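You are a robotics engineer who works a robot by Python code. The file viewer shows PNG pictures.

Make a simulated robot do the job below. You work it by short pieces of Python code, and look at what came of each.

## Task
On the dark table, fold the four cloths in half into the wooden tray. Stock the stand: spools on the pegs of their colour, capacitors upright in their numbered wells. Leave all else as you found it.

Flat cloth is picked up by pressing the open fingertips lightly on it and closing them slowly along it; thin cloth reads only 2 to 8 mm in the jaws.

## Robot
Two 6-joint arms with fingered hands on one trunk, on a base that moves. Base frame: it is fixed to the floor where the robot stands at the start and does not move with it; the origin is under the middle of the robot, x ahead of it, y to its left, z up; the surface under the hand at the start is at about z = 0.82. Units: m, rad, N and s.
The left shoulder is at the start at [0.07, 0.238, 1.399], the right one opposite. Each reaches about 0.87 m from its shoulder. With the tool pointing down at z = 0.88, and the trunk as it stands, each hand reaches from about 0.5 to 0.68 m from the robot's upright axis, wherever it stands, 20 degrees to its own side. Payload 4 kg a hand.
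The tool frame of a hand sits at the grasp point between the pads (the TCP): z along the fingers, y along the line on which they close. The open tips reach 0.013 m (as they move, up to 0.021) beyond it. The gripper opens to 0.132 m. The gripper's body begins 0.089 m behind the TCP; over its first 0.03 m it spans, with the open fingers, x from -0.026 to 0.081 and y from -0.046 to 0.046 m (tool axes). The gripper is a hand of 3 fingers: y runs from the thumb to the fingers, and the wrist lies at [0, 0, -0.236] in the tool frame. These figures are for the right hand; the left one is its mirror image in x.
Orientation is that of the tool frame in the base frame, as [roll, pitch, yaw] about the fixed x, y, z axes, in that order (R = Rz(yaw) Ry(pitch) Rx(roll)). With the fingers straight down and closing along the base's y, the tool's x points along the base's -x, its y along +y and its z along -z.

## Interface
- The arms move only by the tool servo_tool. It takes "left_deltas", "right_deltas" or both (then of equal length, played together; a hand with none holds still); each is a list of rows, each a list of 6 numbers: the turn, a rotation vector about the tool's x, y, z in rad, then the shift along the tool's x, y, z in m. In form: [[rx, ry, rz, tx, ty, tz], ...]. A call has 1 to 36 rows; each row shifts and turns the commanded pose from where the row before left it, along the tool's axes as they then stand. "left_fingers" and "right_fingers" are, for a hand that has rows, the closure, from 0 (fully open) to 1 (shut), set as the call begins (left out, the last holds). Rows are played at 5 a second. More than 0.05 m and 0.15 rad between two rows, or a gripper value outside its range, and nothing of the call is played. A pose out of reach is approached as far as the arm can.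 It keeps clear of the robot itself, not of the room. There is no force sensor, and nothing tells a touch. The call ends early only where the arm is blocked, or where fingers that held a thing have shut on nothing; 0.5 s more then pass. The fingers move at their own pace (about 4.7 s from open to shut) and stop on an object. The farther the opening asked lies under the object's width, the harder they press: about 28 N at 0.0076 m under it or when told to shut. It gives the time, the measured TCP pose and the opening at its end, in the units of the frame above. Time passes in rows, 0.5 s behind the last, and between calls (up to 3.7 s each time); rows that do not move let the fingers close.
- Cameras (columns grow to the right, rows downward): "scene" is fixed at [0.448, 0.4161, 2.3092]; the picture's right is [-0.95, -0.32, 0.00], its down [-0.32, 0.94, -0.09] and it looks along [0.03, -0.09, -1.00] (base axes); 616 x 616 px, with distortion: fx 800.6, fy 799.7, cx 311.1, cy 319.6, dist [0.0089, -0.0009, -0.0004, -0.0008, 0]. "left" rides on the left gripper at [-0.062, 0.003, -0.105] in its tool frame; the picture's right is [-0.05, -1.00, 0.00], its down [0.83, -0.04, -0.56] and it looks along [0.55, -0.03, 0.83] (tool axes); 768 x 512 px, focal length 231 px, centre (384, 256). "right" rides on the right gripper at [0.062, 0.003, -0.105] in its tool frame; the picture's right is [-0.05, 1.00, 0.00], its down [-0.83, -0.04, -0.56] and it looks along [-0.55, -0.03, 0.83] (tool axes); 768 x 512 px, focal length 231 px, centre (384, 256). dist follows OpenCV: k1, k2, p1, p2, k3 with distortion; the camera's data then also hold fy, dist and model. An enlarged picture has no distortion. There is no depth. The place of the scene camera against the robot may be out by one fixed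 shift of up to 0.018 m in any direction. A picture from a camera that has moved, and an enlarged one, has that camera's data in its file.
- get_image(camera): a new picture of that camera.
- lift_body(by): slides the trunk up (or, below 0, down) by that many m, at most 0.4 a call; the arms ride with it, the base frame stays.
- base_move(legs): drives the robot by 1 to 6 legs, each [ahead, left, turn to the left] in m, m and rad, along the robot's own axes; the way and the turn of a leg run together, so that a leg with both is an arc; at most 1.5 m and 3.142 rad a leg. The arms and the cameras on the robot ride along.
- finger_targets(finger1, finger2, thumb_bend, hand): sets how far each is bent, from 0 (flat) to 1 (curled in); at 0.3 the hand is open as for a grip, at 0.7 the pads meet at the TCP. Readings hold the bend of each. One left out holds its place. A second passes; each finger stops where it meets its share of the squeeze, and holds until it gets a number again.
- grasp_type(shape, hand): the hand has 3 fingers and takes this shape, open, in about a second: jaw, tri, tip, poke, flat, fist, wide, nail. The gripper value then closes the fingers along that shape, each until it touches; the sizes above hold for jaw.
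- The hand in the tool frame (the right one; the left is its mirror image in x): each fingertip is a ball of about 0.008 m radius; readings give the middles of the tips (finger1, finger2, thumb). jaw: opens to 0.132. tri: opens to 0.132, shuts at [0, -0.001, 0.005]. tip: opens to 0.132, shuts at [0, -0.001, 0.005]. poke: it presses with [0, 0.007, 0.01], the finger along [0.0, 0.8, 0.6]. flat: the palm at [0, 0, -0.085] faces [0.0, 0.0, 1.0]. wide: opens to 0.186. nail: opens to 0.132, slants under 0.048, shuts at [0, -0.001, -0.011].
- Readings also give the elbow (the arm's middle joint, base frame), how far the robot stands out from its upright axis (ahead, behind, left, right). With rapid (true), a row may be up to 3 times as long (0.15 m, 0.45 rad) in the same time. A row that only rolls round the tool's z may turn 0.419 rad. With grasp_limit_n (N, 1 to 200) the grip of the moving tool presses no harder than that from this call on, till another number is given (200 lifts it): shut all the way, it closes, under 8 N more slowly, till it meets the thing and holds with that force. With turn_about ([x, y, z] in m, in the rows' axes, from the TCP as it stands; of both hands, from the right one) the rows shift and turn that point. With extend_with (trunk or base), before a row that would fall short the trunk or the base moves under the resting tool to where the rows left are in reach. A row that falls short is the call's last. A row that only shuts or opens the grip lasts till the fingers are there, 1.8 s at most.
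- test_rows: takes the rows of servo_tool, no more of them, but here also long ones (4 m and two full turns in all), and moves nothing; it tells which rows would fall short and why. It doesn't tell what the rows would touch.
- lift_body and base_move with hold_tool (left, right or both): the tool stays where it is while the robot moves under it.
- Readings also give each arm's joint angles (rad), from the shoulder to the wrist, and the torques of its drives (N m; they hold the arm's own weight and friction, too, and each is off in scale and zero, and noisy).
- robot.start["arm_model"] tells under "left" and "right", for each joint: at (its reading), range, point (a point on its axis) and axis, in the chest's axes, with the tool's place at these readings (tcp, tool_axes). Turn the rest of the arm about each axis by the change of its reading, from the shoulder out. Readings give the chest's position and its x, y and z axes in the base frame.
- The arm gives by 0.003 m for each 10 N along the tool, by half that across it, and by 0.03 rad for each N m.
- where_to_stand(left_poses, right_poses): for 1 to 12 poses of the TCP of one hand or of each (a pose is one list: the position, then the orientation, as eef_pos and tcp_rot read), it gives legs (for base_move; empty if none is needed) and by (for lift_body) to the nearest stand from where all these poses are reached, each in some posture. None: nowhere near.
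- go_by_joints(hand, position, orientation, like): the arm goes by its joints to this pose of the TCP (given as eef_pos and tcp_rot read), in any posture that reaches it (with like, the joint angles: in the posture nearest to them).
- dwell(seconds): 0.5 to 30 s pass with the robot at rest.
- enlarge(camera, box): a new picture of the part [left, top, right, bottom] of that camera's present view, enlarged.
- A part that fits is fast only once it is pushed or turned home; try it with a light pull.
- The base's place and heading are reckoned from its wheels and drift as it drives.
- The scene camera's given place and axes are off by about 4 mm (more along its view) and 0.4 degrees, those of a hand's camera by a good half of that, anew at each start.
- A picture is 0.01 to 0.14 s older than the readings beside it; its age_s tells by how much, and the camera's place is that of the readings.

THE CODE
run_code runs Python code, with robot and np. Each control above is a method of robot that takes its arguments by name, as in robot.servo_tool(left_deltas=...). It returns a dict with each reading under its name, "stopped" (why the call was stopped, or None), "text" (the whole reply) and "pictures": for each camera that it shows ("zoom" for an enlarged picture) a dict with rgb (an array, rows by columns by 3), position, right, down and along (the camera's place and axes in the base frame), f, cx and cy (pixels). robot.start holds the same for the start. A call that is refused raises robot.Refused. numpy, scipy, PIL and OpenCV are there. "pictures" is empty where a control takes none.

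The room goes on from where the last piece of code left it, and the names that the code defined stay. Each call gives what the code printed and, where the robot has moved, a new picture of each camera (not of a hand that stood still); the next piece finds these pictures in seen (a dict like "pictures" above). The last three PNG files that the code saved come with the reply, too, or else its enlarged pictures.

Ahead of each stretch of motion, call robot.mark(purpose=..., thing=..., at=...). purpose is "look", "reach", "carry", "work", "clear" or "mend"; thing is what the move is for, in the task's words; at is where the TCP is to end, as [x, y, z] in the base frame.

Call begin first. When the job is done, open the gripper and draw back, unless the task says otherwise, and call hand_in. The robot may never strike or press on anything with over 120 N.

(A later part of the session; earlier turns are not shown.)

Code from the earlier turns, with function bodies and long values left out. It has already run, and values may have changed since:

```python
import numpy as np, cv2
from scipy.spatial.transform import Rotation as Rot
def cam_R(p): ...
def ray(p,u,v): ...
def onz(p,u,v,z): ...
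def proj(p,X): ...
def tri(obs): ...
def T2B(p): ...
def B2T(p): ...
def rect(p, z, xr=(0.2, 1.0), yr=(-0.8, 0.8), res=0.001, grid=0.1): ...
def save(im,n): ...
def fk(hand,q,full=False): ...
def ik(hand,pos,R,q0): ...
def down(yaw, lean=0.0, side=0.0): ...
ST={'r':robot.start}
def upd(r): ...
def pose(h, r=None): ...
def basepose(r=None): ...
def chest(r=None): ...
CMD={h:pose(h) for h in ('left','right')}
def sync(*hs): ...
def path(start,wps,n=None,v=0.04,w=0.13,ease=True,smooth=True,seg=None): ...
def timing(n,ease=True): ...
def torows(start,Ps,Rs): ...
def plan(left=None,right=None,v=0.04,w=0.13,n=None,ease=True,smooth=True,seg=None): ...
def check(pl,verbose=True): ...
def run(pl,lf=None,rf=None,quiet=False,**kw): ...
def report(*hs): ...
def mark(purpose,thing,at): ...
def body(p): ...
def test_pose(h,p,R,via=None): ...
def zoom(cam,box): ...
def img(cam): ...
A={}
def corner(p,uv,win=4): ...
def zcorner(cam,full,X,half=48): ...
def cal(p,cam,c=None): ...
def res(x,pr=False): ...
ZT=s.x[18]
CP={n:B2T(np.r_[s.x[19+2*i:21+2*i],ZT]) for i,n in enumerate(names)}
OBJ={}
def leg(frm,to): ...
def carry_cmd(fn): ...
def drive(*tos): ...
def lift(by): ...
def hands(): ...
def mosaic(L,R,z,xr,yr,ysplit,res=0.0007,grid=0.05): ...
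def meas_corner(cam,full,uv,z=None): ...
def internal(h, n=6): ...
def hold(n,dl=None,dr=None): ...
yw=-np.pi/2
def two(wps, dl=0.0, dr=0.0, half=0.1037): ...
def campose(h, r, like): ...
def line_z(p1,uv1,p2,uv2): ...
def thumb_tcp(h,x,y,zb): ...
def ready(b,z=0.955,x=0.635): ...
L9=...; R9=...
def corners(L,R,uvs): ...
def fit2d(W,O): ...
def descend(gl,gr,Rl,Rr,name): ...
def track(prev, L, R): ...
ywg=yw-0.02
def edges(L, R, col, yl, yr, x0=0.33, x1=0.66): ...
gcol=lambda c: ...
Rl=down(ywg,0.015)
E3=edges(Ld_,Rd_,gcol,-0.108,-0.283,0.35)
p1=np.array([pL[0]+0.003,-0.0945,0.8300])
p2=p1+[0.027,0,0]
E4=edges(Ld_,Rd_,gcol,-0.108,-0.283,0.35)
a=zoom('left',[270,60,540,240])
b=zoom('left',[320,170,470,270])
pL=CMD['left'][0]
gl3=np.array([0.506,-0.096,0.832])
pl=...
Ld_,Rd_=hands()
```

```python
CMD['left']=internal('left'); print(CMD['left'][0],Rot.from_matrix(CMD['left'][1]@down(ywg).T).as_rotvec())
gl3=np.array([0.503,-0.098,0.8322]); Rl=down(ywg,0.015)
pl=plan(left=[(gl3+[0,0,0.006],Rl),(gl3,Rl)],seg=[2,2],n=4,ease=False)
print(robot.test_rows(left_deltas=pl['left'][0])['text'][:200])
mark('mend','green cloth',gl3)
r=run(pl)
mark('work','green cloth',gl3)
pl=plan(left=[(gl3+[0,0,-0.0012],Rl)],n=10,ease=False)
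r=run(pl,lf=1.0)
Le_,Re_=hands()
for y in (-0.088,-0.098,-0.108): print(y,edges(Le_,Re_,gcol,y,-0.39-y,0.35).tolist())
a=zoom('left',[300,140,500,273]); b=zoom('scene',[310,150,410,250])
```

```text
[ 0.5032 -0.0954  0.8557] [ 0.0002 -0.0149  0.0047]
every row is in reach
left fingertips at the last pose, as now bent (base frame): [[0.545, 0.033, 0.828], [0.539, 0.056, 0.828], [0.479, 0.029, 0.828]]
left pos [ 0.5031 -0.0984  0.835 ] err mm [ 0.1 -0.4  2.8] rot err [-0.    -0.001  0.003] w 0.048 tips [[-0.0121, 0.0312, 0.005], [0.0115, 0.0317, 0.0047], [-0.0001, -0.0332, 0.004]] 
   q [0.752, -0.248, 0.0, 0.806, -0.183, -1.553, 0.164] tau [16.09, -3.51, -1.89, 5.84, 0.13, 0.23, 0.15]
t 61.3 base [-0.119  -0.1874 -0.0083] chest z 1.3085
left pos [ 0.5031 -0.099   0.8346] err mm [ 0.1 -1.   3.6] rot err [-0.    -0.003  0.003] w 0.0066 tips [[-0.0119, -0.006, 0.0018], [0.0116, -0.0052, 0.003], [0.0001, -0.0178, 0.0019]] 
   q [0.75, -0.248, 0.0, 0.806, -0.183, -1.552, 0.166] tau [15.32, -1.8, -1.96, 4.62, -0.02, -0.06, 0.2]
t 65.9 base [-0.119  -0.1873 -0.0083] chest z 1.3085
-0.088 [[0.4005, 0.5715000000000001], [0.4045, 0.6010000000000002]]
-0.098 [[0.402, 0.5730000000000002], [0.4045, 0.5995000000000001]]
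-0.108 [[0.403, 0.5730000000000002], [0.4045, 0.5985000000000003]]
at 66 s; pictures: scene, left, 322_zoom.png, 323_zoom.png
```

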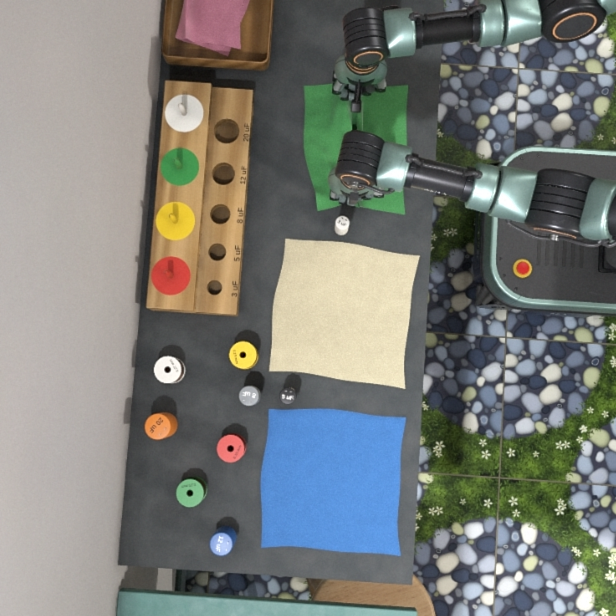

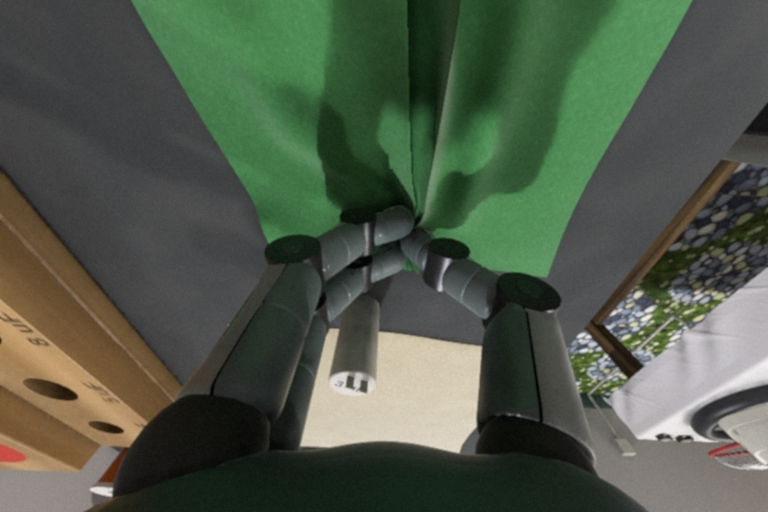

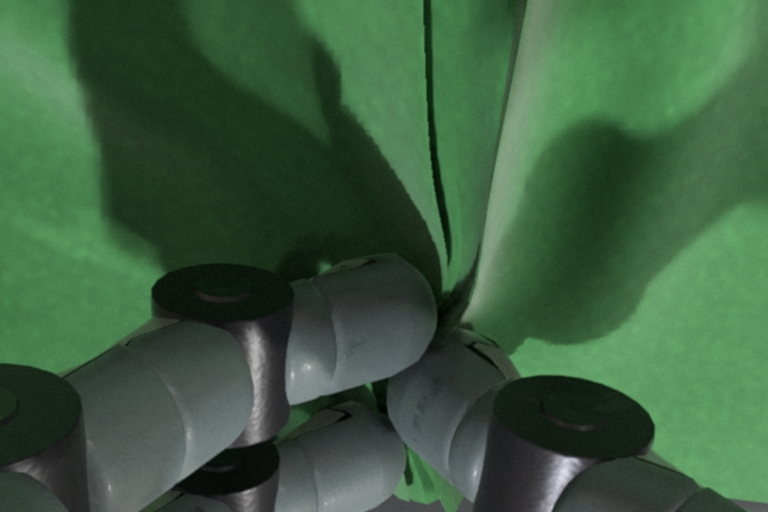

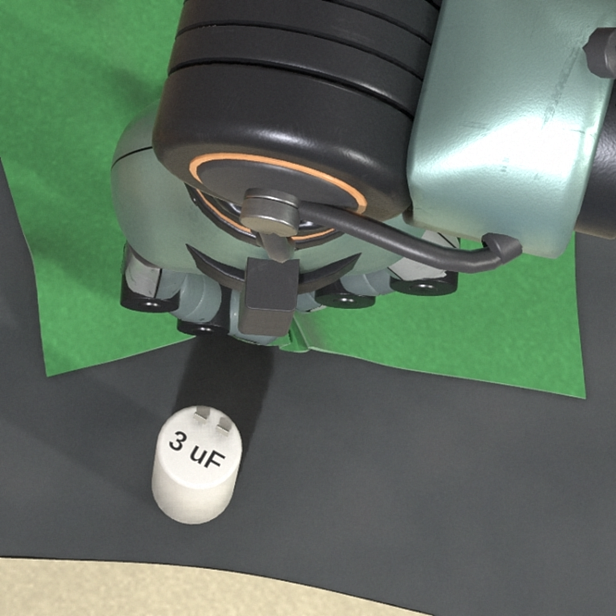

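```python
pL,pR=CMD['left'][0],CMD['right'][0]
R0g=down(yw,0.01)
pl=plan(left=[(np.array([0.512,-0.104,0.885]),R0g)],right=[(np.array([0.502,-0.307,0.890]),R0g)],n=5)
print(robot.test_rows(left_deltas=pl['left'][0],right_deltas=pl['right'][0])['text'][:300])
mark('work','green cloth',pl['right'][1][-1])
r=run(pl)
b=zoom('scene',[275,70,435,230])
```

```text
every row is in reach
left fingertips at the last pose, as now bent (base frame): [[0.518, 0.021, 0.883], [0.513, 0.044, 0.882], [0.504, 0.029, 0.883]]
right fingertips at the last pose, as now bent (base frame): [[0.567, -0.152, 0.888], [0.576, -0.174, 0.888], [0.562, -0.166, 0.89]]
left pos [ 0.5115 -0.1054  0.8869] err mm [-0.5 -1.4  1.9] rot err [-0.003 -0.004 -0.007] w 0.006 tips [[-0.0126, -0.0071, 0.0011], [0.0116, -0.0052, 0.003], [0.0001, -0.0178, 0.0019]] 
   q [0.791, -0.267, 0.0, 0.897, -0.188, -1.686, 0.173] tau [18.69, -1.19, -1.78, 6.17, -0.6, -0.1, 0.13]
right pos [ 0.5018 -0.3068  0.8909] err mm [-0.2  0.2  0.9] rot err [0.005 0.001 0.002] w 0.0036 tips [[0.0118, 0.0044, 0.0021], [-0.012, 0.0068, 0.0038], [-0.0004, -0.0036, 0.0005]] 
   q [0.752, -0.25, 0.0, 0.983, -0.182, -1.735, 0.126] tau [15.41, -0.85, 0.23, 5.29, -0.61, 0.04, 0.08]
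t 67.4 base [-0.119  -0.1874 -0.0083] chest z 1.3085
at 68 s; pictures: scene, right, left, 327_zoom.png
```

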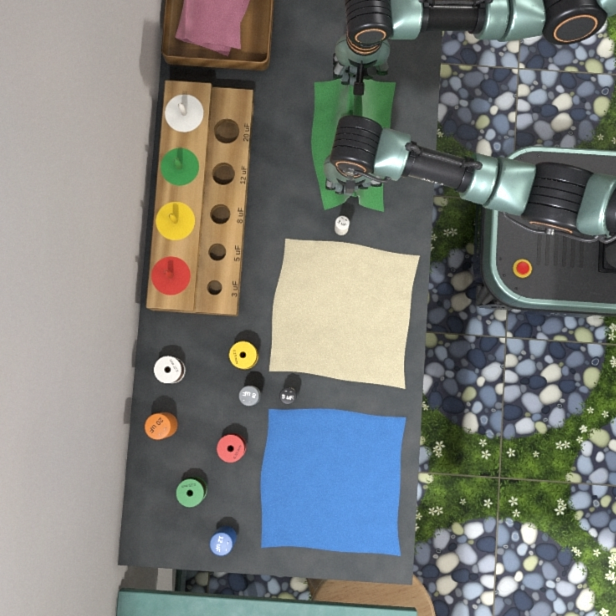

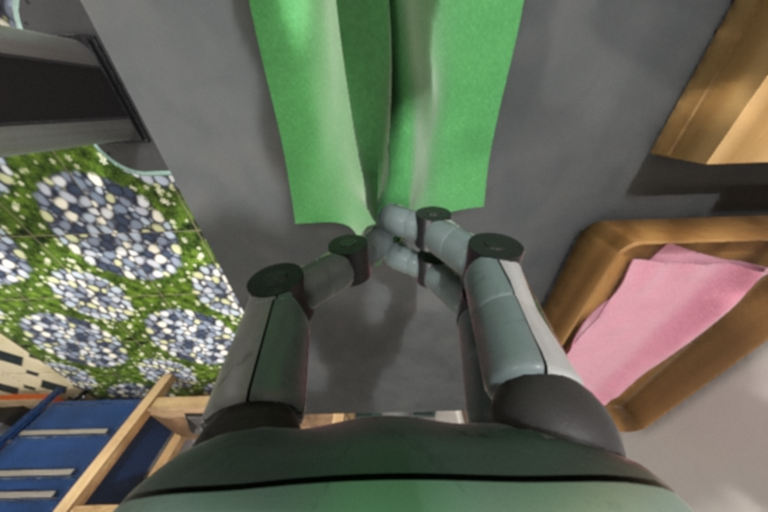

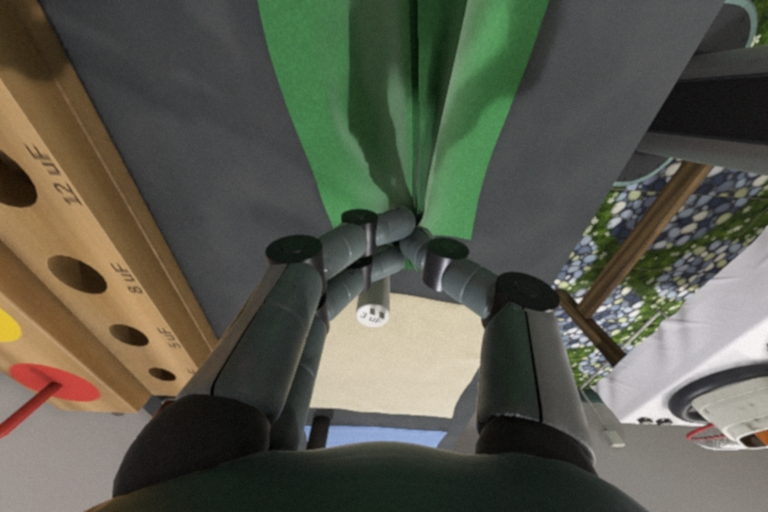

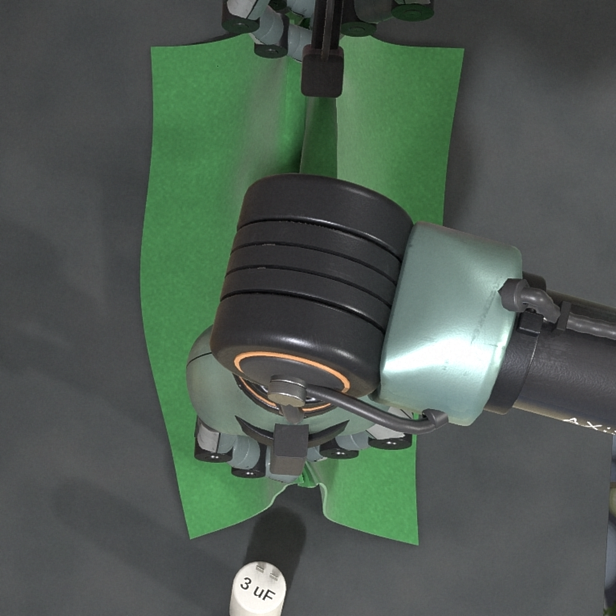

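```python
def two(wps,dl=0.0,dz=0.0,half=0.1037,yaw=-np.pi/2):
    def g(v,i): return v[i] if isinstance(v,(list,tuple)) else v
    return dict(left=[(np.array([x+g(dl,i),y+half,z+g(dz,i)]),down(yaw,le)) for i,(x,y,z,le) in enumerate(wps)],right=[(np.array([x,y-half,z]),down(yaw,le)) for x,y,z,le in wps])
def ok(pl):
    t=robot.test_rows(**{h+'_deltas':pl[h][0][:36] for h in pl})['text']
    if 'short' in t: print(t); return False
    return True
pl=plan(**two([(0.518,-0.208,0.945,0.06),(0.56,-0.206,0.988,0.2),(0.62,-0.200,0.995,0.4)],dl=0.013,dz=-0.006,half=0.100),v=0.024,w=0.075)
if ok(pl):
    mark('carry','green cloth',pl['right'][1][-1])
    r=run(pl)
    if not r['stopped']:
        b=basepose()
        mark('carry','green cloth',[0.808,-0.605,0.995])
        r=drive((0.066,-0.497,-0.0083)); report()
        z1=zoom('scene',[150,0,280,110])
```

```text
left pos [ 0.6328 -0.1002  0.9902] err mm [-0.2 -0.2  1.2] rot err [-0.003  0.005  0.002] w 0.006 tips [[-0.0119, -0.0081, 0.0008], [0.0116, -0.0052, 0.003], [0.0, -0.017, 0.0022]] 
   q [0.995, -0.248, 0.0, 0.806, -0.209, -1.419, 0.188] tau [20.46, -0.95, -1.74, 6.92, -0.35, 0.31, 0.19]
right pos [ 0.6207 -0.3003  0.9951] err mm [ 0.7 -0.3  0.1] rot err [ 0.003  0.005 -0.   ] w 0.0033 tips [[0.0118, 0.0044, 0.0021], [-0.012, 0.0068, 0.0038], [-0.0004, -0.0036, 0.0005]] 
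   q [0.949, -0.255, 0.0, 0.904, -0.208, -1.473, 0.147] tau [16.62, -1.02, 0.18, 6.14, -0.41, 0.42, 0.02]
t 69.9 base [-0.119  -0.1874 -0.0083] chest z 1.3085
legs [[ 0.188 -0.308 -0.   ]] -> [ 0.0622 -0.5086 -0.0233]
left pos [ 0.8166 -0.4277  0.9896] err mm [1.2 4.9 0.7] rot err [0.    0.005 0.01 ] w 0.006 tips [[-0.0119, -0.0081, 0.0008], [0.0116, -0.0052, 0.003], [0.0, -0.017, 0.0022]] 
   q [0.991, -0.248, 0.0, 0.815, -0.209, -1.422, 0.187] tau [19.71, 0.09, -2.12, 7.44, -0.36, 0.14, 0.12]
right pos [ 0.8025 -0.6274  0.9935] err mm [ 3.   4.9 -1.4] rot err [0.003 0.005 0.008] w 0.0033 tips [[0.0118, 0.0044, 0.0021], [-0.012, 0.0068, 0.0038], [-0.0004, -0.0036, 0.0005]] 
   q [0.944, -0.258, 0.0, 0.913, -0.216, -1.475, 0.145] tau [16.59, -3.27, 0.25, 6.03, -0.51, 0.29, 0.08]
t 72.2 base [ 0.0622 -0.5086 -0.0233] chest z 1.3084
at 73 s; pictures: scene, right, left, 332_zoom.png
```

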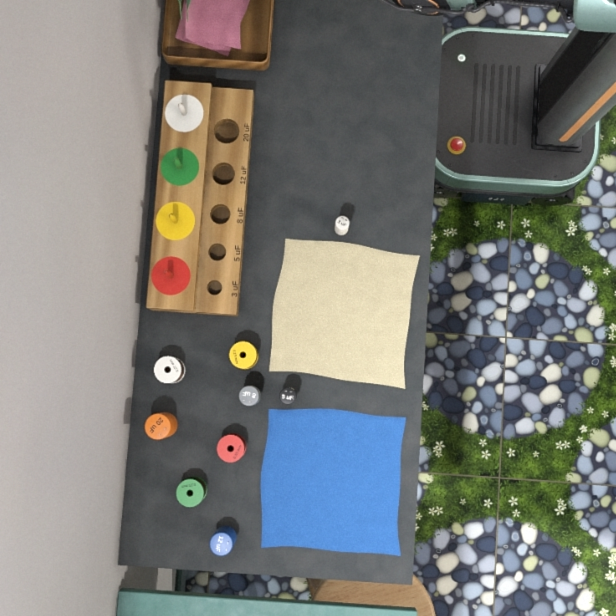

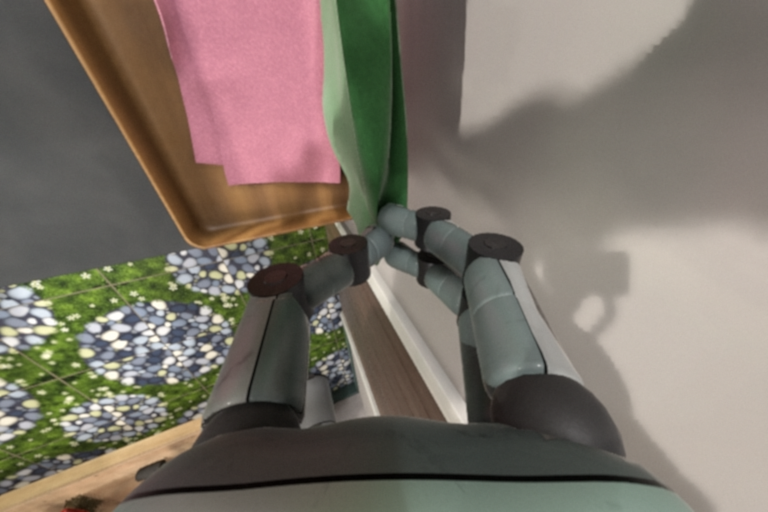

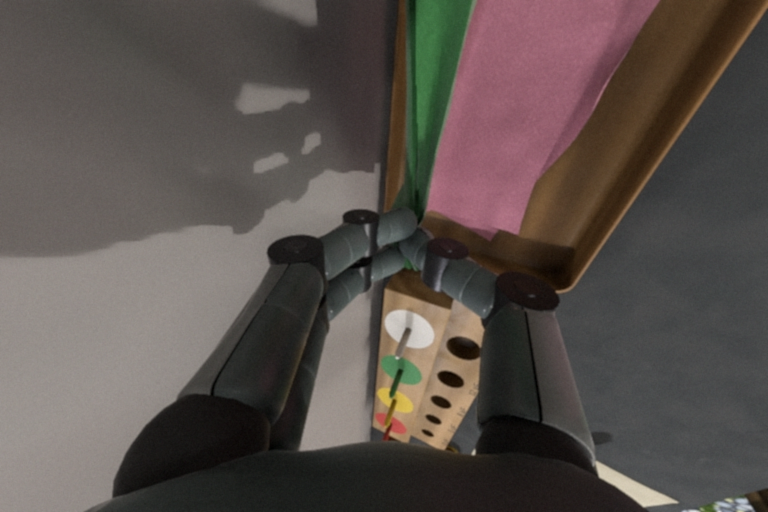

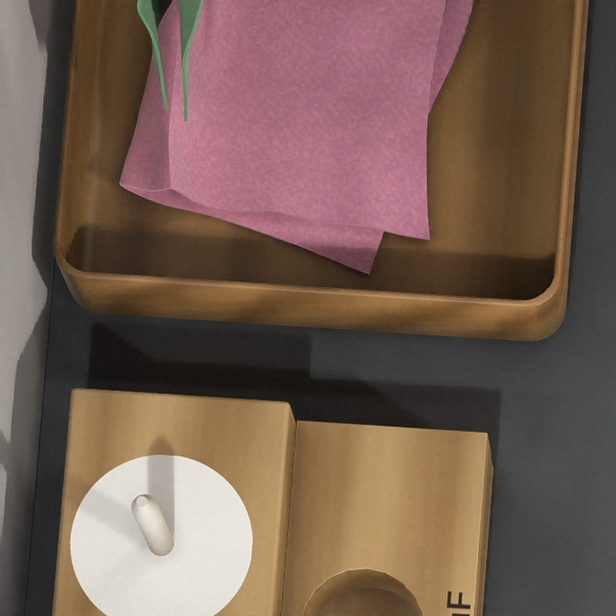

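```python
Lf,Rf=hands()
def cz(p,uv,z): u=corner(p,uv,3)+.5; return B2T(onz(p,*u,z))
def px(p,X): return proj(p,T2B(X))[0]-.5
ref=[cz(R9,px(R9,[0.692,-0.592,0.827]),0.827),cz(R9,px(R9,[0.709,-0.615,0.828]),0.828),cz(L9,px(L9,[0.726,-0.372,0.828]),0.828)]
now=[cz(Rf,(196,162),0.827),cz(Rf,(229,186),0.828),cz(Lf,(518,234),0.828)]
print(ref,now); TR=fit2d(ref,now); print('tray centre',TR([0.768,-0.4975,0.826]))
save(mosaic(Lf,Rf,0.857,(0.64,0.9),(-0.7,-0.3),-0.52,res=0.0004),'b.png')
for h in ('left','right'): CMD[h]=internal(h); print(CMD[h][0])
```

```text
[array([ 0.6919, -0.5919,  0.827 ]), array([ 0.7094, -0.615 ,  0.828 ]), array([ 0.7273, -0.371 ,  0.828 ])] [array([ 0.6908, -0.5972,  0.827 ]), array([ 0.708 , -0.6205,  0.828 ]), array([ 0.7264, -0.3763,  0.828 ])]
odom turn -0.0017 shift at the place [-0.0011 -0.0054] resid mm [[-0.2, -0.1], [0.2, 0.2], [0.0, -0.1]]
tray centre [ 0.7669 -0.503   0.826 ]
[ 0.815  -0.4243  0.99  ]
[ 0.8017 -0.6238  0.9946]
at 74 s; pictures: scene, b.png
```

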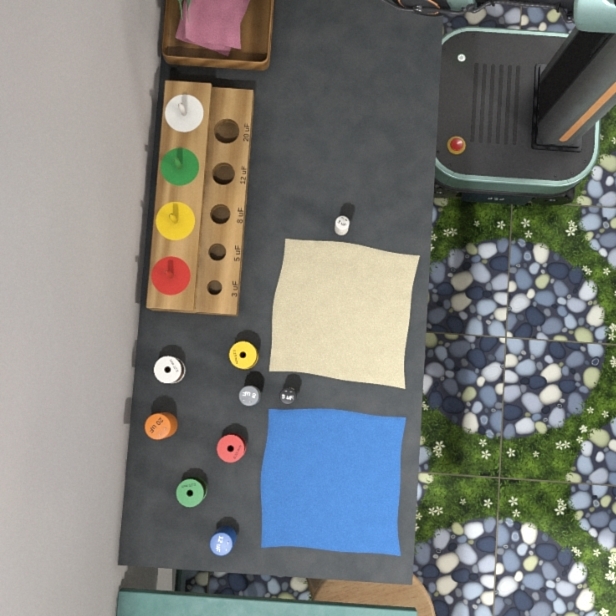

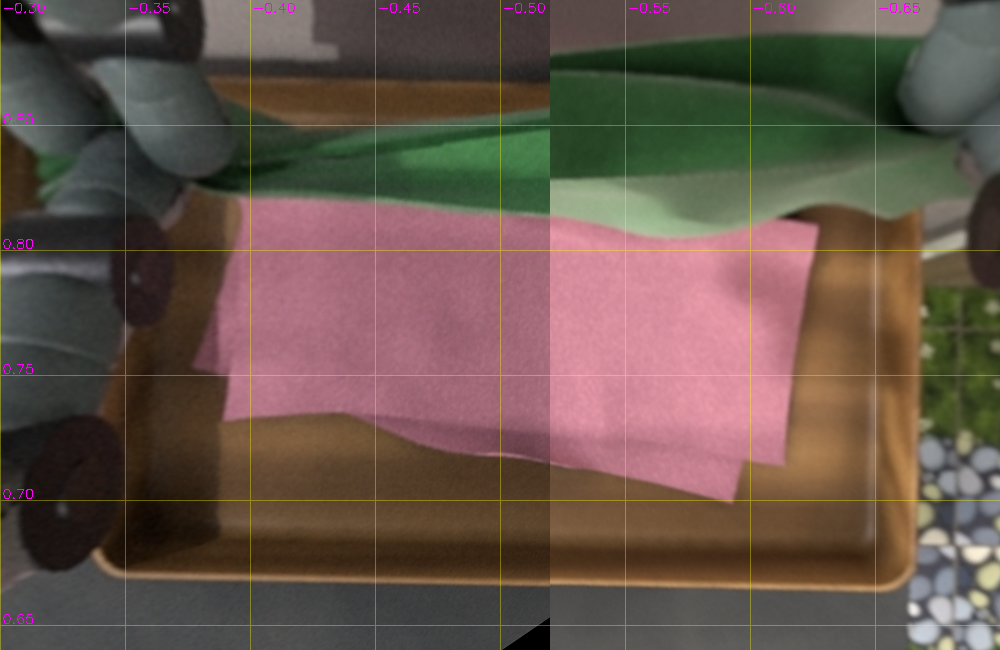

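```python
done=False
for yc in (-0.506,-0.511,-0.516):
    LAY=[(0.833,yc-0.002,0.955,0.52),(0.824,yc,0.925,0.48),(0.785,yc,0.885,0.35),(0.750,yc,0.861,0.25),(0.731,yc,0.854,0.19)]
    pl=plan(**two(LAY,dl=[0.013,0.013,0.017,0.02,0.021],dz=[-0.008,-0.008,-0.005,-0.002,-0.002],half=0.100,yaw=yw-0.015),v=0.015,w=0.06)
    if ok(pl): done=True; break
if done:
    print(yc); mark('work','green cloth',pl['right'][1][-1])
    r=run(pl)
    z1=zoom('scene',[150,0,280,110]); Lf,Rf=hands()
    save(z1['rgb'],'a.png'); save(mosaic(Lf,Rf,0.833,(0.66,0.88),(-0.68,-0.32),yc,res=0.0004),'b.png')
```

```text
-0.506
left pos [ 0.7525 -0.406   0.8516] err mm [ 0.5  0.  -0.4] rot err [-0.003  0.001  0.001] w 0.006 tips [[-0.0119, -0.0081, 0.0008], [0.0116, -0.0052, 0.003], [0.0, -0.017, 0.0022]] 
   q [0.878, -0.206, 0.0, 0.635, -0.164, -1.333, 0.176] tau [19.53, -0.95, -2.14, 6.2, -0.5, 0.02, 0.15]
right pos [ 0.7301 -0.606   0.854 ] err mm [-0.9 -0.  -0. ] rot err [ 0.    -0.004  0.005] w 0.0033 tips [[0.0118, 0.0044, 0.0021], [-0.012, 0.0068, 0.0038], [-0.0004, -0.0036, 0.0005]] 
   q [0.792, -0.272, 0.0, 0.773, -0.223, -1.389, 0.188] tau [15.49, -1.71, 0.2, 5.89, -0.61, -0.01, 0.01]
t 77.9 base [ 0.0621 -0.5083 -0.0253] chest z 1.3084
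at 78 s; pictures: scene, right, left, a.png, b.png
```

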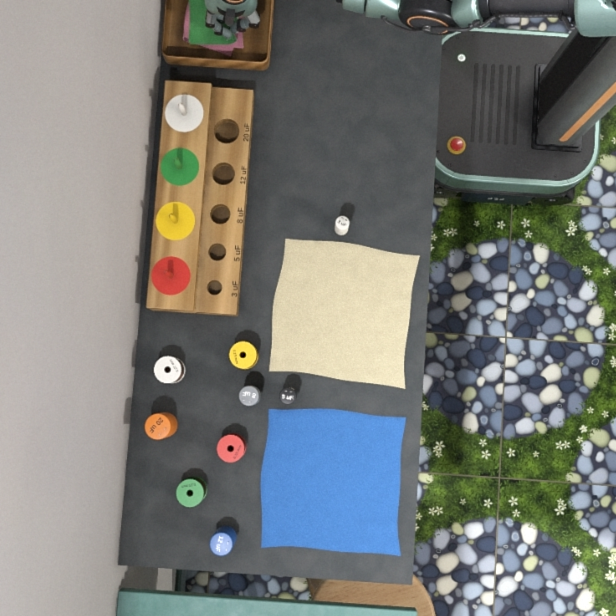

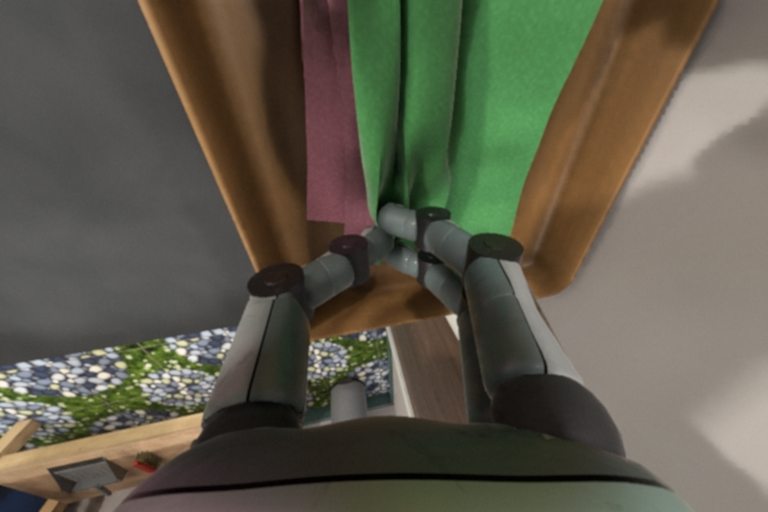

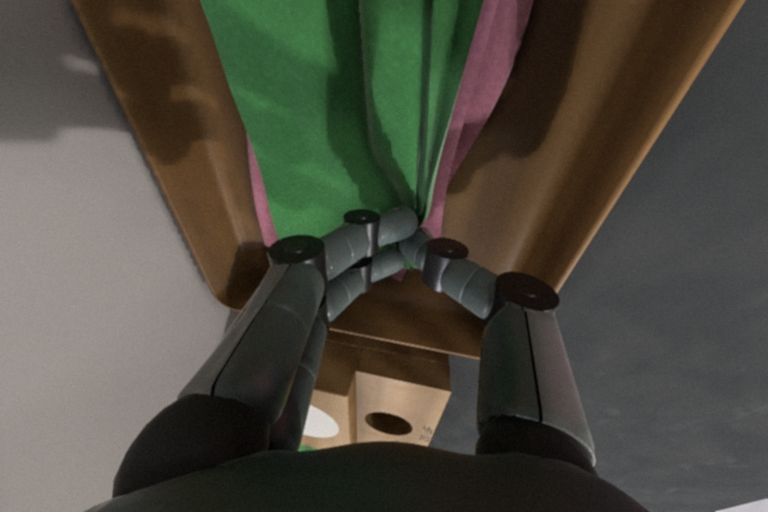

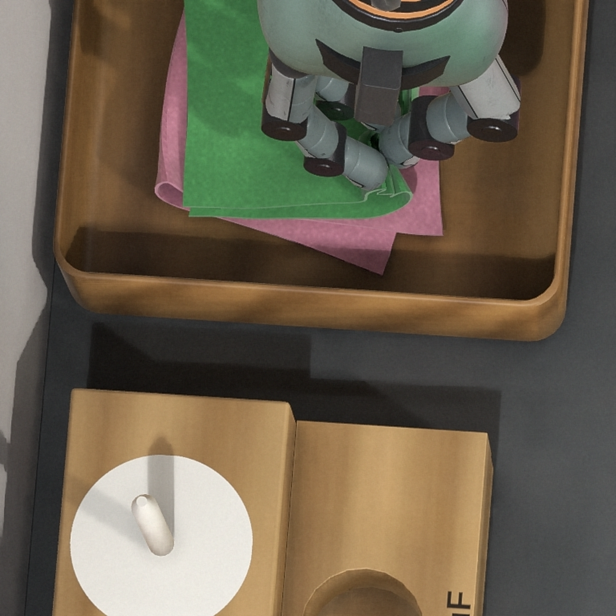

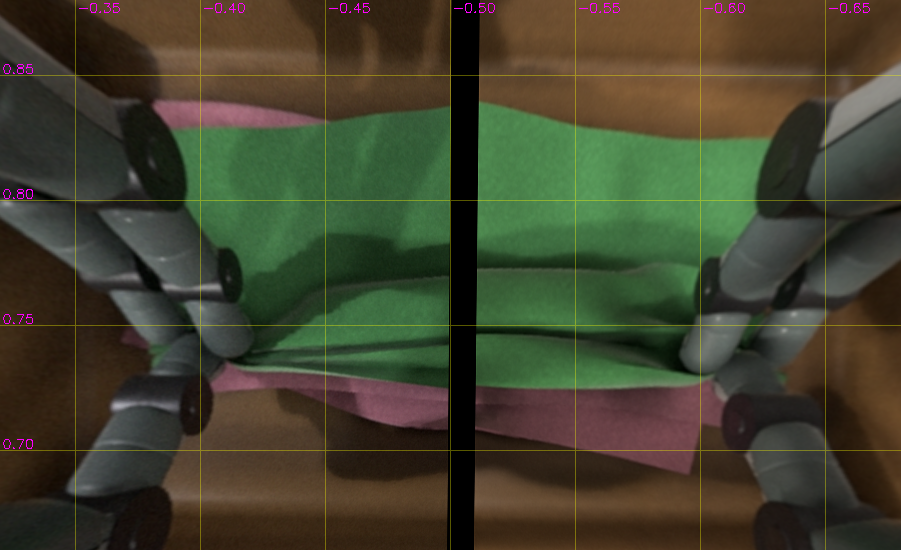

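```python
b=basepose(); ym=b[1]+0.635*b[2]
pl=plan(**two([(0.724,yc,0.857,0.15),(0.718,yc,0.868,0.11),(0.712,yc-0.004,0.905,0.06),(b[0]+0.637,ym,0.96,0.0)],dl=[0.021,0.019,0.012,0.004],dz=[-0.002,-0.002,0,0],half=0.101,yaw=yw-0.02),seg=[2.5,2.2,2.3,3],n=10,ease=False)
if ok(pl):
    mark('clear','green cloth',pl['right'][1][-1])
    r=run(pl,lf=0.63,rf=0.63)
    z1=zoom('scene',[150,0,280,110]); Lf,Rf=hands()
    save(z1['rgb'],'a.png'); save(mosaic(Lf,Rf,0.833,(0.66,0.88),(-0.68,-0.32),-0.52,res=0.0004),'b.png')
```

```text
left pos [ 0.7033 -0.4231  0.96  ] err mm [ 0.2  0.2 -0. ] rot err [-0.002 -0.     0.001] w 0.0489 tips [[-0.0122, 0.0325, 0.0043], [0.0125, 0.033, 0.0046], [-0.0005, -0.0334, 0.004]] 
   q [0.885, -0.267, 0.0, 0.967, -0.176, -1.861, 0.159] tau [19.64, -2.52, -1.86, 6.32, 0.21, 0.07, 0.16]
right pos [ 0.6979 -0.6259  0.9599] err mm [-1.2 -0.6 -0.1] rot err [0.    0.004 0.003] w 0.0495 tips [[0.0127, 0.032, 0.0043], [-0.0126, 0.0321, 0.0056], [0.0002, -0.0343, 0.0042]] 
   q [0.878, -0.26, 0.0, 0.979, -0.173, -1.869, 0.148] tau [16.49, -3.79, 0.22, 5.09, -0.07, 0.05, 0.09]
t 80.4 base [ 0.0621 -0.5083 -0.0253] chest z 1.3083
at 80 s; pictures: scene, right, left, a.png, b.png
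```

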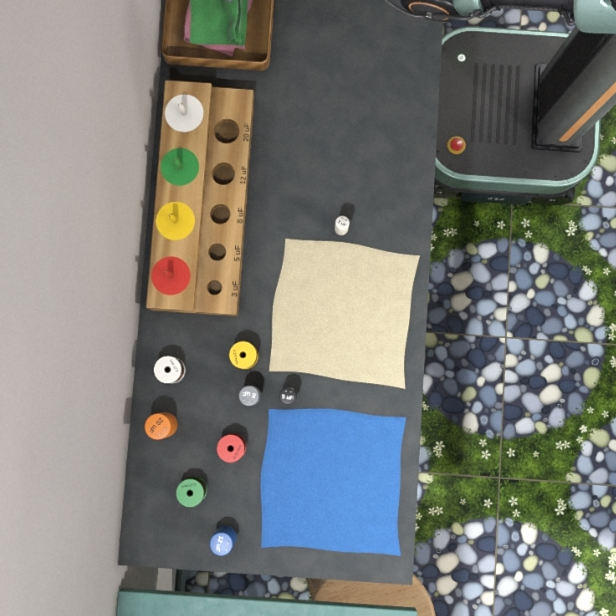

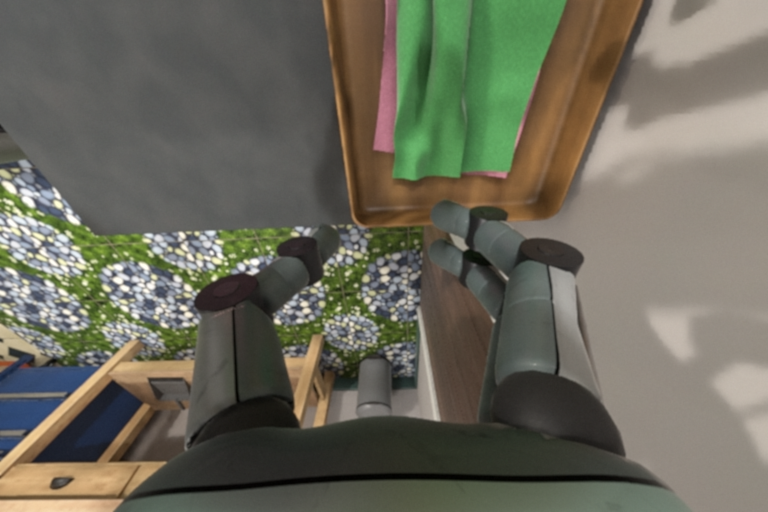

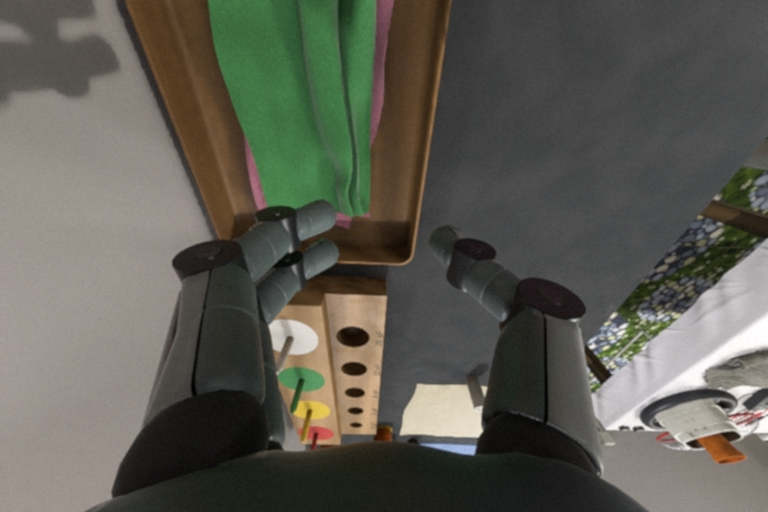

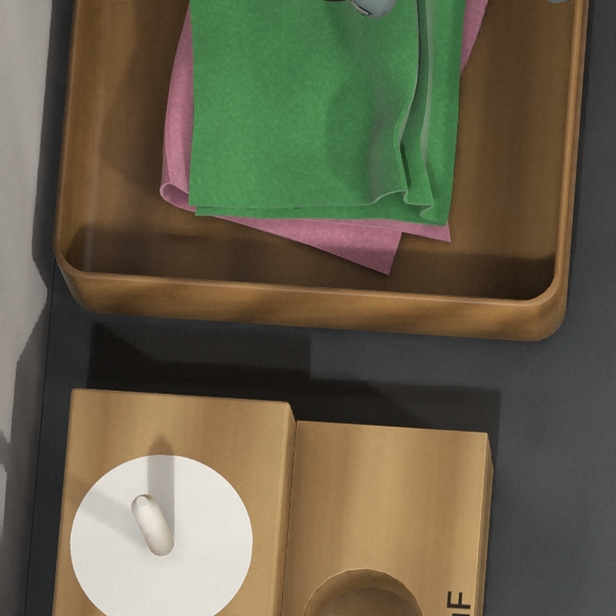

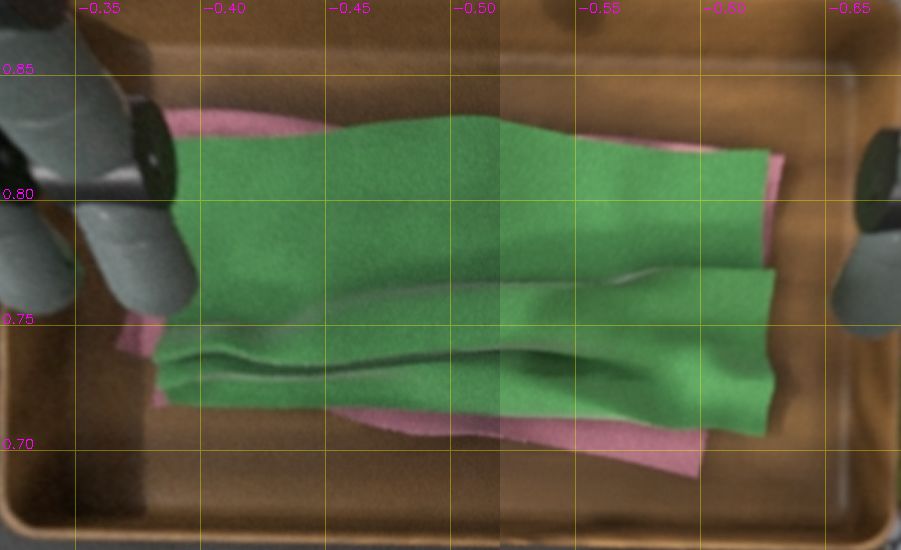

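```python
a=zoom('right',[350,90,550,223]); save(a['rgb'],'c.png')
mark('reach','cream cloth',[0.515,0.013,0.96])
r=drive((-0.12,0.128,-0.025)); report()
La_,Ra_=hands()
```

```text
legs [[-0.198  0.631  0.   ]] -> [-0.1226  0.1399 -0.0263]
left pos [0.5201 0.2252 0.9603] err mm [1.7 1.  0.1] rot err [-0.002  0.    -0.005] w 0.0489 tips [[-0.0122, 0.0325, 0.0043], [0.0125, 0.033, 0.0046], [-0.0005, -0.0334, 0.004]] 
   q [0.885, -0.267, 0.0, 0.967, -0.176, -1.861, 0.159] tau [18.84, -3.21, -1.71, 6.8, 0.19, 0.0, 0.19]
right pos [0.5138 0.0228 0.9599] err mm [-0.5  0.6 -0.3] rot err [-0.002  0.004 -0.003] w 0.0495 tips [[0.0127, 0.032, 0.0043], [-0.0126, 0.0321, 0.0056], [0.0002, -0.0343, 0.0042]] 
   q [0.881, -0.26, 0.0, 0.976, -0.173, -1.868, 0.148] tau [15.67, -3.65, 0.21, 5.56, -0.05, -0.01, 0.05]
t 84.6 base [-0.1226  0.1399 -0.0263] chest z 1.3085
at 85 s; pictures: scene, right, left, c.png
```

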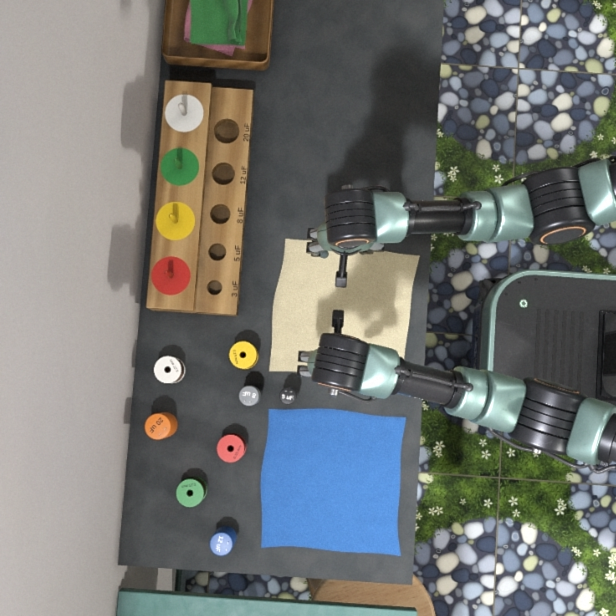

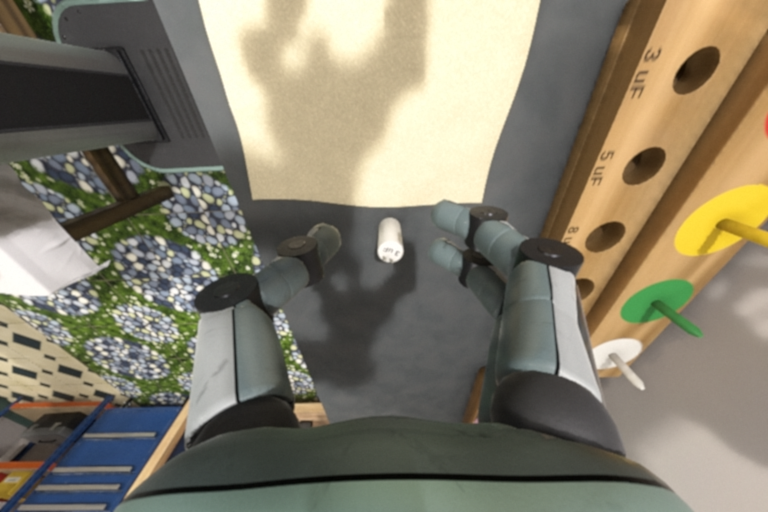

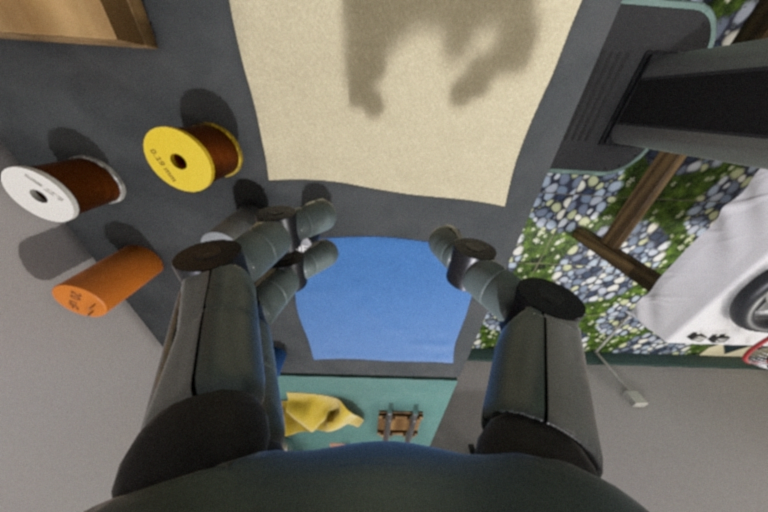

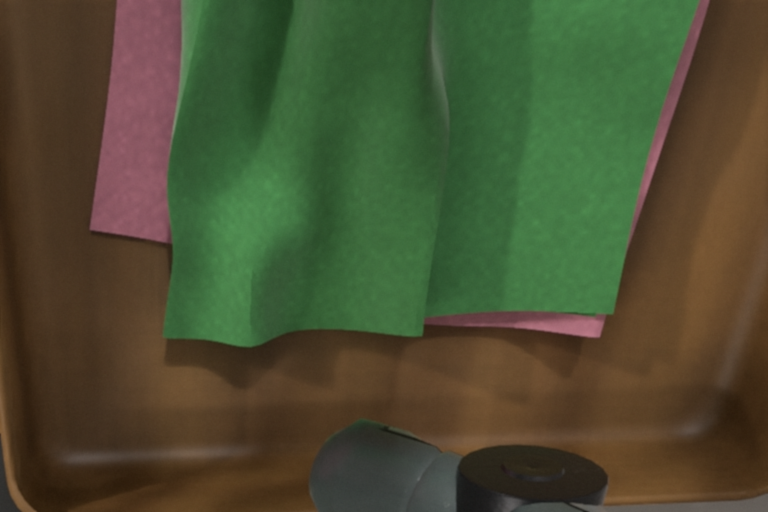

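```python
G0=corners(La_,Ra_,dict(fl=(269,180),nl=(506,206),nr=(253,199),fr=(482,202)))
print(G0); W2O=fit2d([CP['c_'+k] for k in G0],list(G0.values()))
print('3uF',W2O(OBJ['3']),'5uF',W2O(OBJ['5']))
ccol=lambda c:(c[:,0]>1.13*c[:,2])&(c[:,1]>1.08*c[:,2])&(c[:,0]>90)
for y in (0.103,0.09,0.07): print(y,edges(La_,Ra_,ccol,0.124+y,0.124-y,0.352,0.65).tolist())
save(mosaic(La_,Ra_,ZT,(0.33,0.66),(-0.06,0.3),0.124,res=0.0004),'b.png')
A['Lc']=La_;A['Rc']=Ra_;A['W2Oc']=W2O
A['Rc_w']=cal(zoom('right',[540,20,768,300]),'right'); A['Lc_s']=cal(zoom('left',[0,90,280,330]),'left')
```

```text
{'fl': array([0.6392, 0.234 , 0.8215]), 'nl': array([0.3861, 0.2555, 0.8215]), 'nr': array([0.3672, 0.0068, 0.8215]), 'fr': array([ 0.619 , -0.0157,  0.8215])}
odom turn -0.0222 shift at the place [ 0.0065 -0.0134] resid mm [[-0.8, 0.1], [0.6, 0.4], [0.1, -0.3], [0.1, -0.3]]
3uF [ 0.5154 -0.0388  0.8715] 5uF [0.6004 0.2771 0.8779]
0.103 [[0.3885, 0.6395000000000002], [0.369, 0.6220000000000002]]
0.09 [[0.389, 0.6380000000000002], [0.372, 0.6235000000000002]]
0.07 [[0.389, 0.6370000000000002], [0.376, 0.6275000000000002]]
at 85 s; pictures: b.png
```

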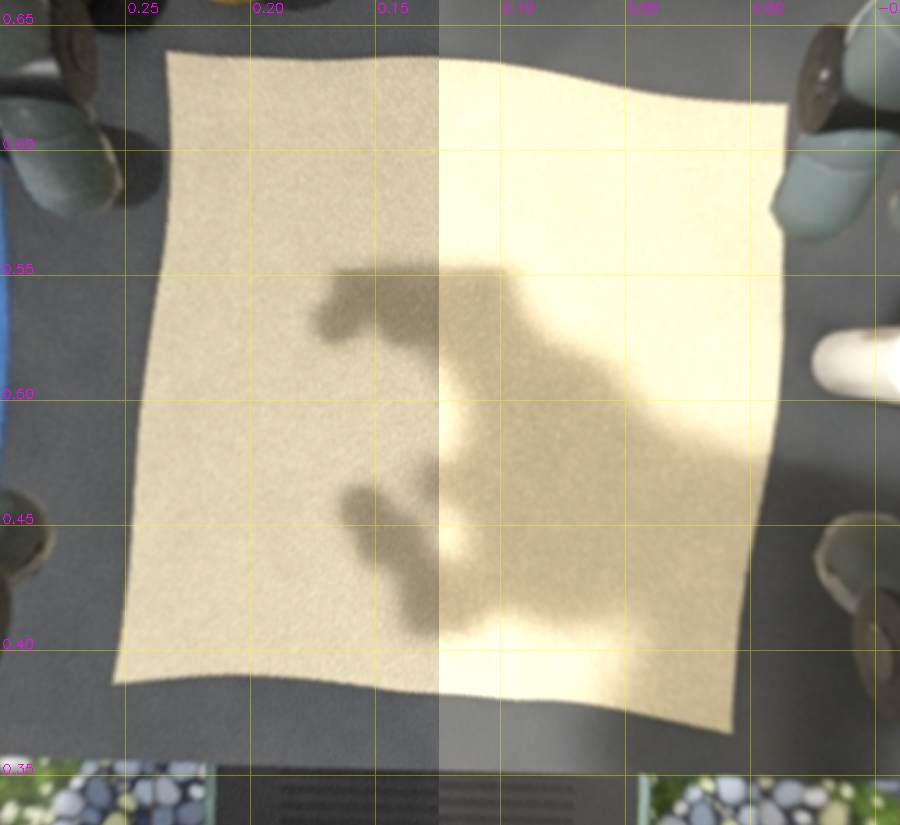

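```python
for h in ('left','right'): CMD[h]=internal(h)
def tilt(yawv,lean): return Rot.from_euler('z',yawv+np.pi/2).as_matrix()@down(-np.pi/2,lean)
def descend(gl,gr,Rl,Rr,name,f=None):
    pl=plan(left=[(gl+[0.003,0,0.05],Rl),(gl+[0,0,0.008],Rl),(gl,Rl)],right=[(gr+[0.003,0,0.05],Rr),(gr+[0,0,0.008],Rr),(gr,Rr)],seg=[3,2.5,2],n=8)
    if not ok(pl): return None
    mark('reach',name,gr); return run(pl,lf=f,rf=f)
gl=np.array([0.5105,0.217,0.832]); gr=np.array([0.494,0.014,0.832]); ywg=yw-0.08
Rl,Rr=tilt(ywg,0.015),tilt(ywg,-0.002)
r=descend(gl,gr,Rl,Rr,'cream cloth',f=0.675)
Lb_,Rb_=hands(); E0=edges(Lb_,Rb_,ccol,gl[1]-0.012,gr[1]+0.012,0.352,0.65); print(E0)
```

```text
left pos [0.5105 0.2162 0.8347] err mm [-0.  -0.8  2.7] rot err [ 0.     0.002 -0.   ] w 0.0423 tips [[-0.0126, 0.0285, 0.0048], [0.0119, 0.0293, 0.0045], [-0.0004, -0.0306, 0.0044]] 
   q [0.82, -0.255, 0.0, 0.677, -0.176, -1.501, 0.145] tau [16.98, -2.5, -1.78, 5.28, 0.24, 0.05, 0.12]
right pos [0.4941 0.0138 0.8344] err mm [ 0.1 -0.2  2.4] rot err [-0.002 -0.005 -0.002] w 0.0435 tips [[0.0121, 0.0293, 0.0056], [-0.0119, 0.0282, 0.0047], [0.0012, -0.0313, 0.0051]] 
   q [0.744, -0.227, 0.0, 0.822, -0.168, -1.573, 0.208] tau [12.51, -2.57, 0.2, 3.35, 0.04, 0.03, 0.06]
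t 86.6 base [-0.1226  0.1402 -0.0263] chest z 1.3086
[[0.3895 0.6375]
 [0.371  0.6215]]
at 87 s; pictures: scene, right, left
```

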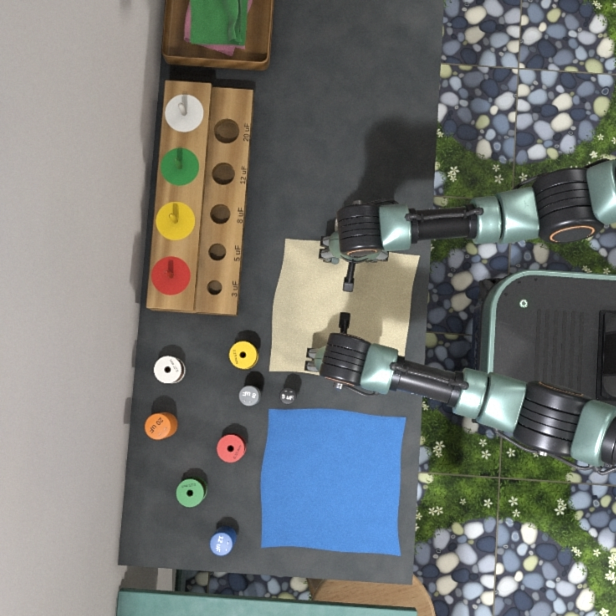

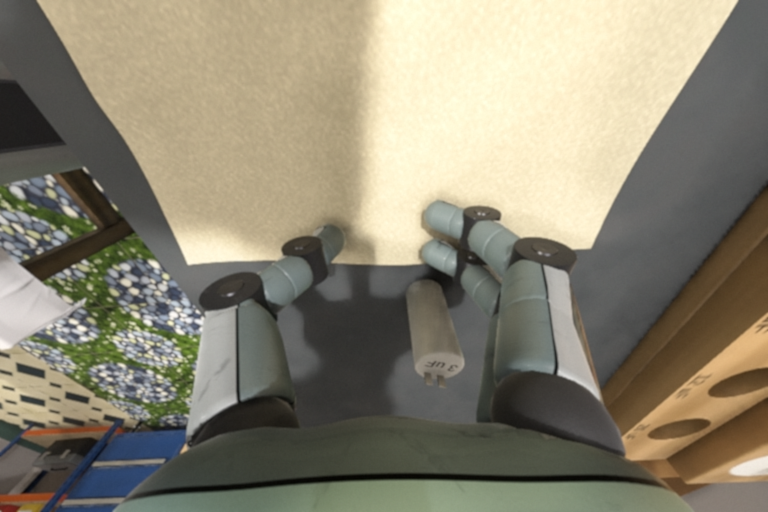

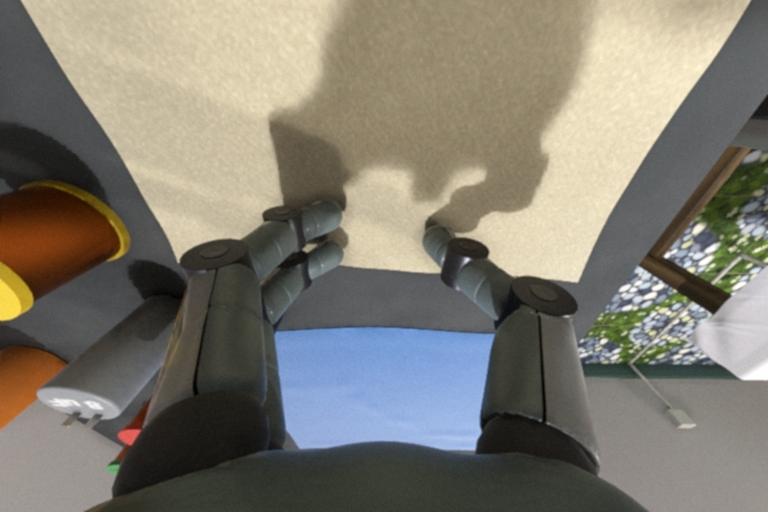

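```python
mark('work','cream cloth',gr)
pl=plan(left=[(gl+[0,0,-0.0006],tilt(ywg,0.017)),(gl+[0,0,-0.0014],tilt(ywg,0.017))],right=[(gr+[0,0,-0.0006],Rr),(gr+[0,0,-0.0014],Rr)],seg=[1,8],n=9,ease=False,smooth=False)
r=run(pl,lf=1.0,rf=1.0)
Le_,Re_=hands(); E1=edges(Le_,Re_,ccol,gl[1]-0.012,gr[1]+0.012,0.352,0.65); print(E1,E1-E0)
def pinch(h):
    p,R=pose(h); t=np.array(ST['r'][h+'_fingertips']); return p+R@((t[0]+t[1])/4+t[2]/2)
for i,h in enumerate(('left','right')): c=pinch(h)[0]; print(h,'near',c-E1[i,0],'far',E1[i,1]-c)
```

```text
left pos [0.5111 0.2162 0.8323] err mm [ 0.6 -0.8  1.7] rot err [ 0.     0.001 -0.   ] w 0.0078 tips [[-0.0117, -0.0048, 0.0022], [0.0125, -0.0017, 0.0009], [0.0009, -0.0122, 0.0]] 
   q [0.813, -0.255, 0.0, 0.686, -0.176, -1.497, 0.143] tau [16.78, -2.73, -1.81, 5.99, -0.02, 0.14, 0.13]
right pos [0.4939 0.0144 0.8314] err mm [-0.1  0.4  0.8] rot err [-0.    -0.    -0.002] w 0.0057 tips [[0.0127, -0.0043, 0.0021], [-0.0119, 0.007, 0.002], [0.0006, -0.0068, 0.0002]] 
   q [0.747, -0.227, 0.0, 0.812, -0.166, -1.569, 0.209] tau [14.98, -3.5, 0.23, 5.11, 0.01, 0.03, 0.07]
t 89.6 base [-0.1226  0.1402 -0.0263] chest z 1.3085
[[0.406 0.62 ]
 [0.377 0.597]] [[ 0.0165 -0.0175]
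 [ 0.006  -0.0245]]
left near 0.09742045427231283 far 0.11657954572768736
right near 0.11418111726226077 far 0.10581888273773943
at 90 s; pictures: scene, right, left
```

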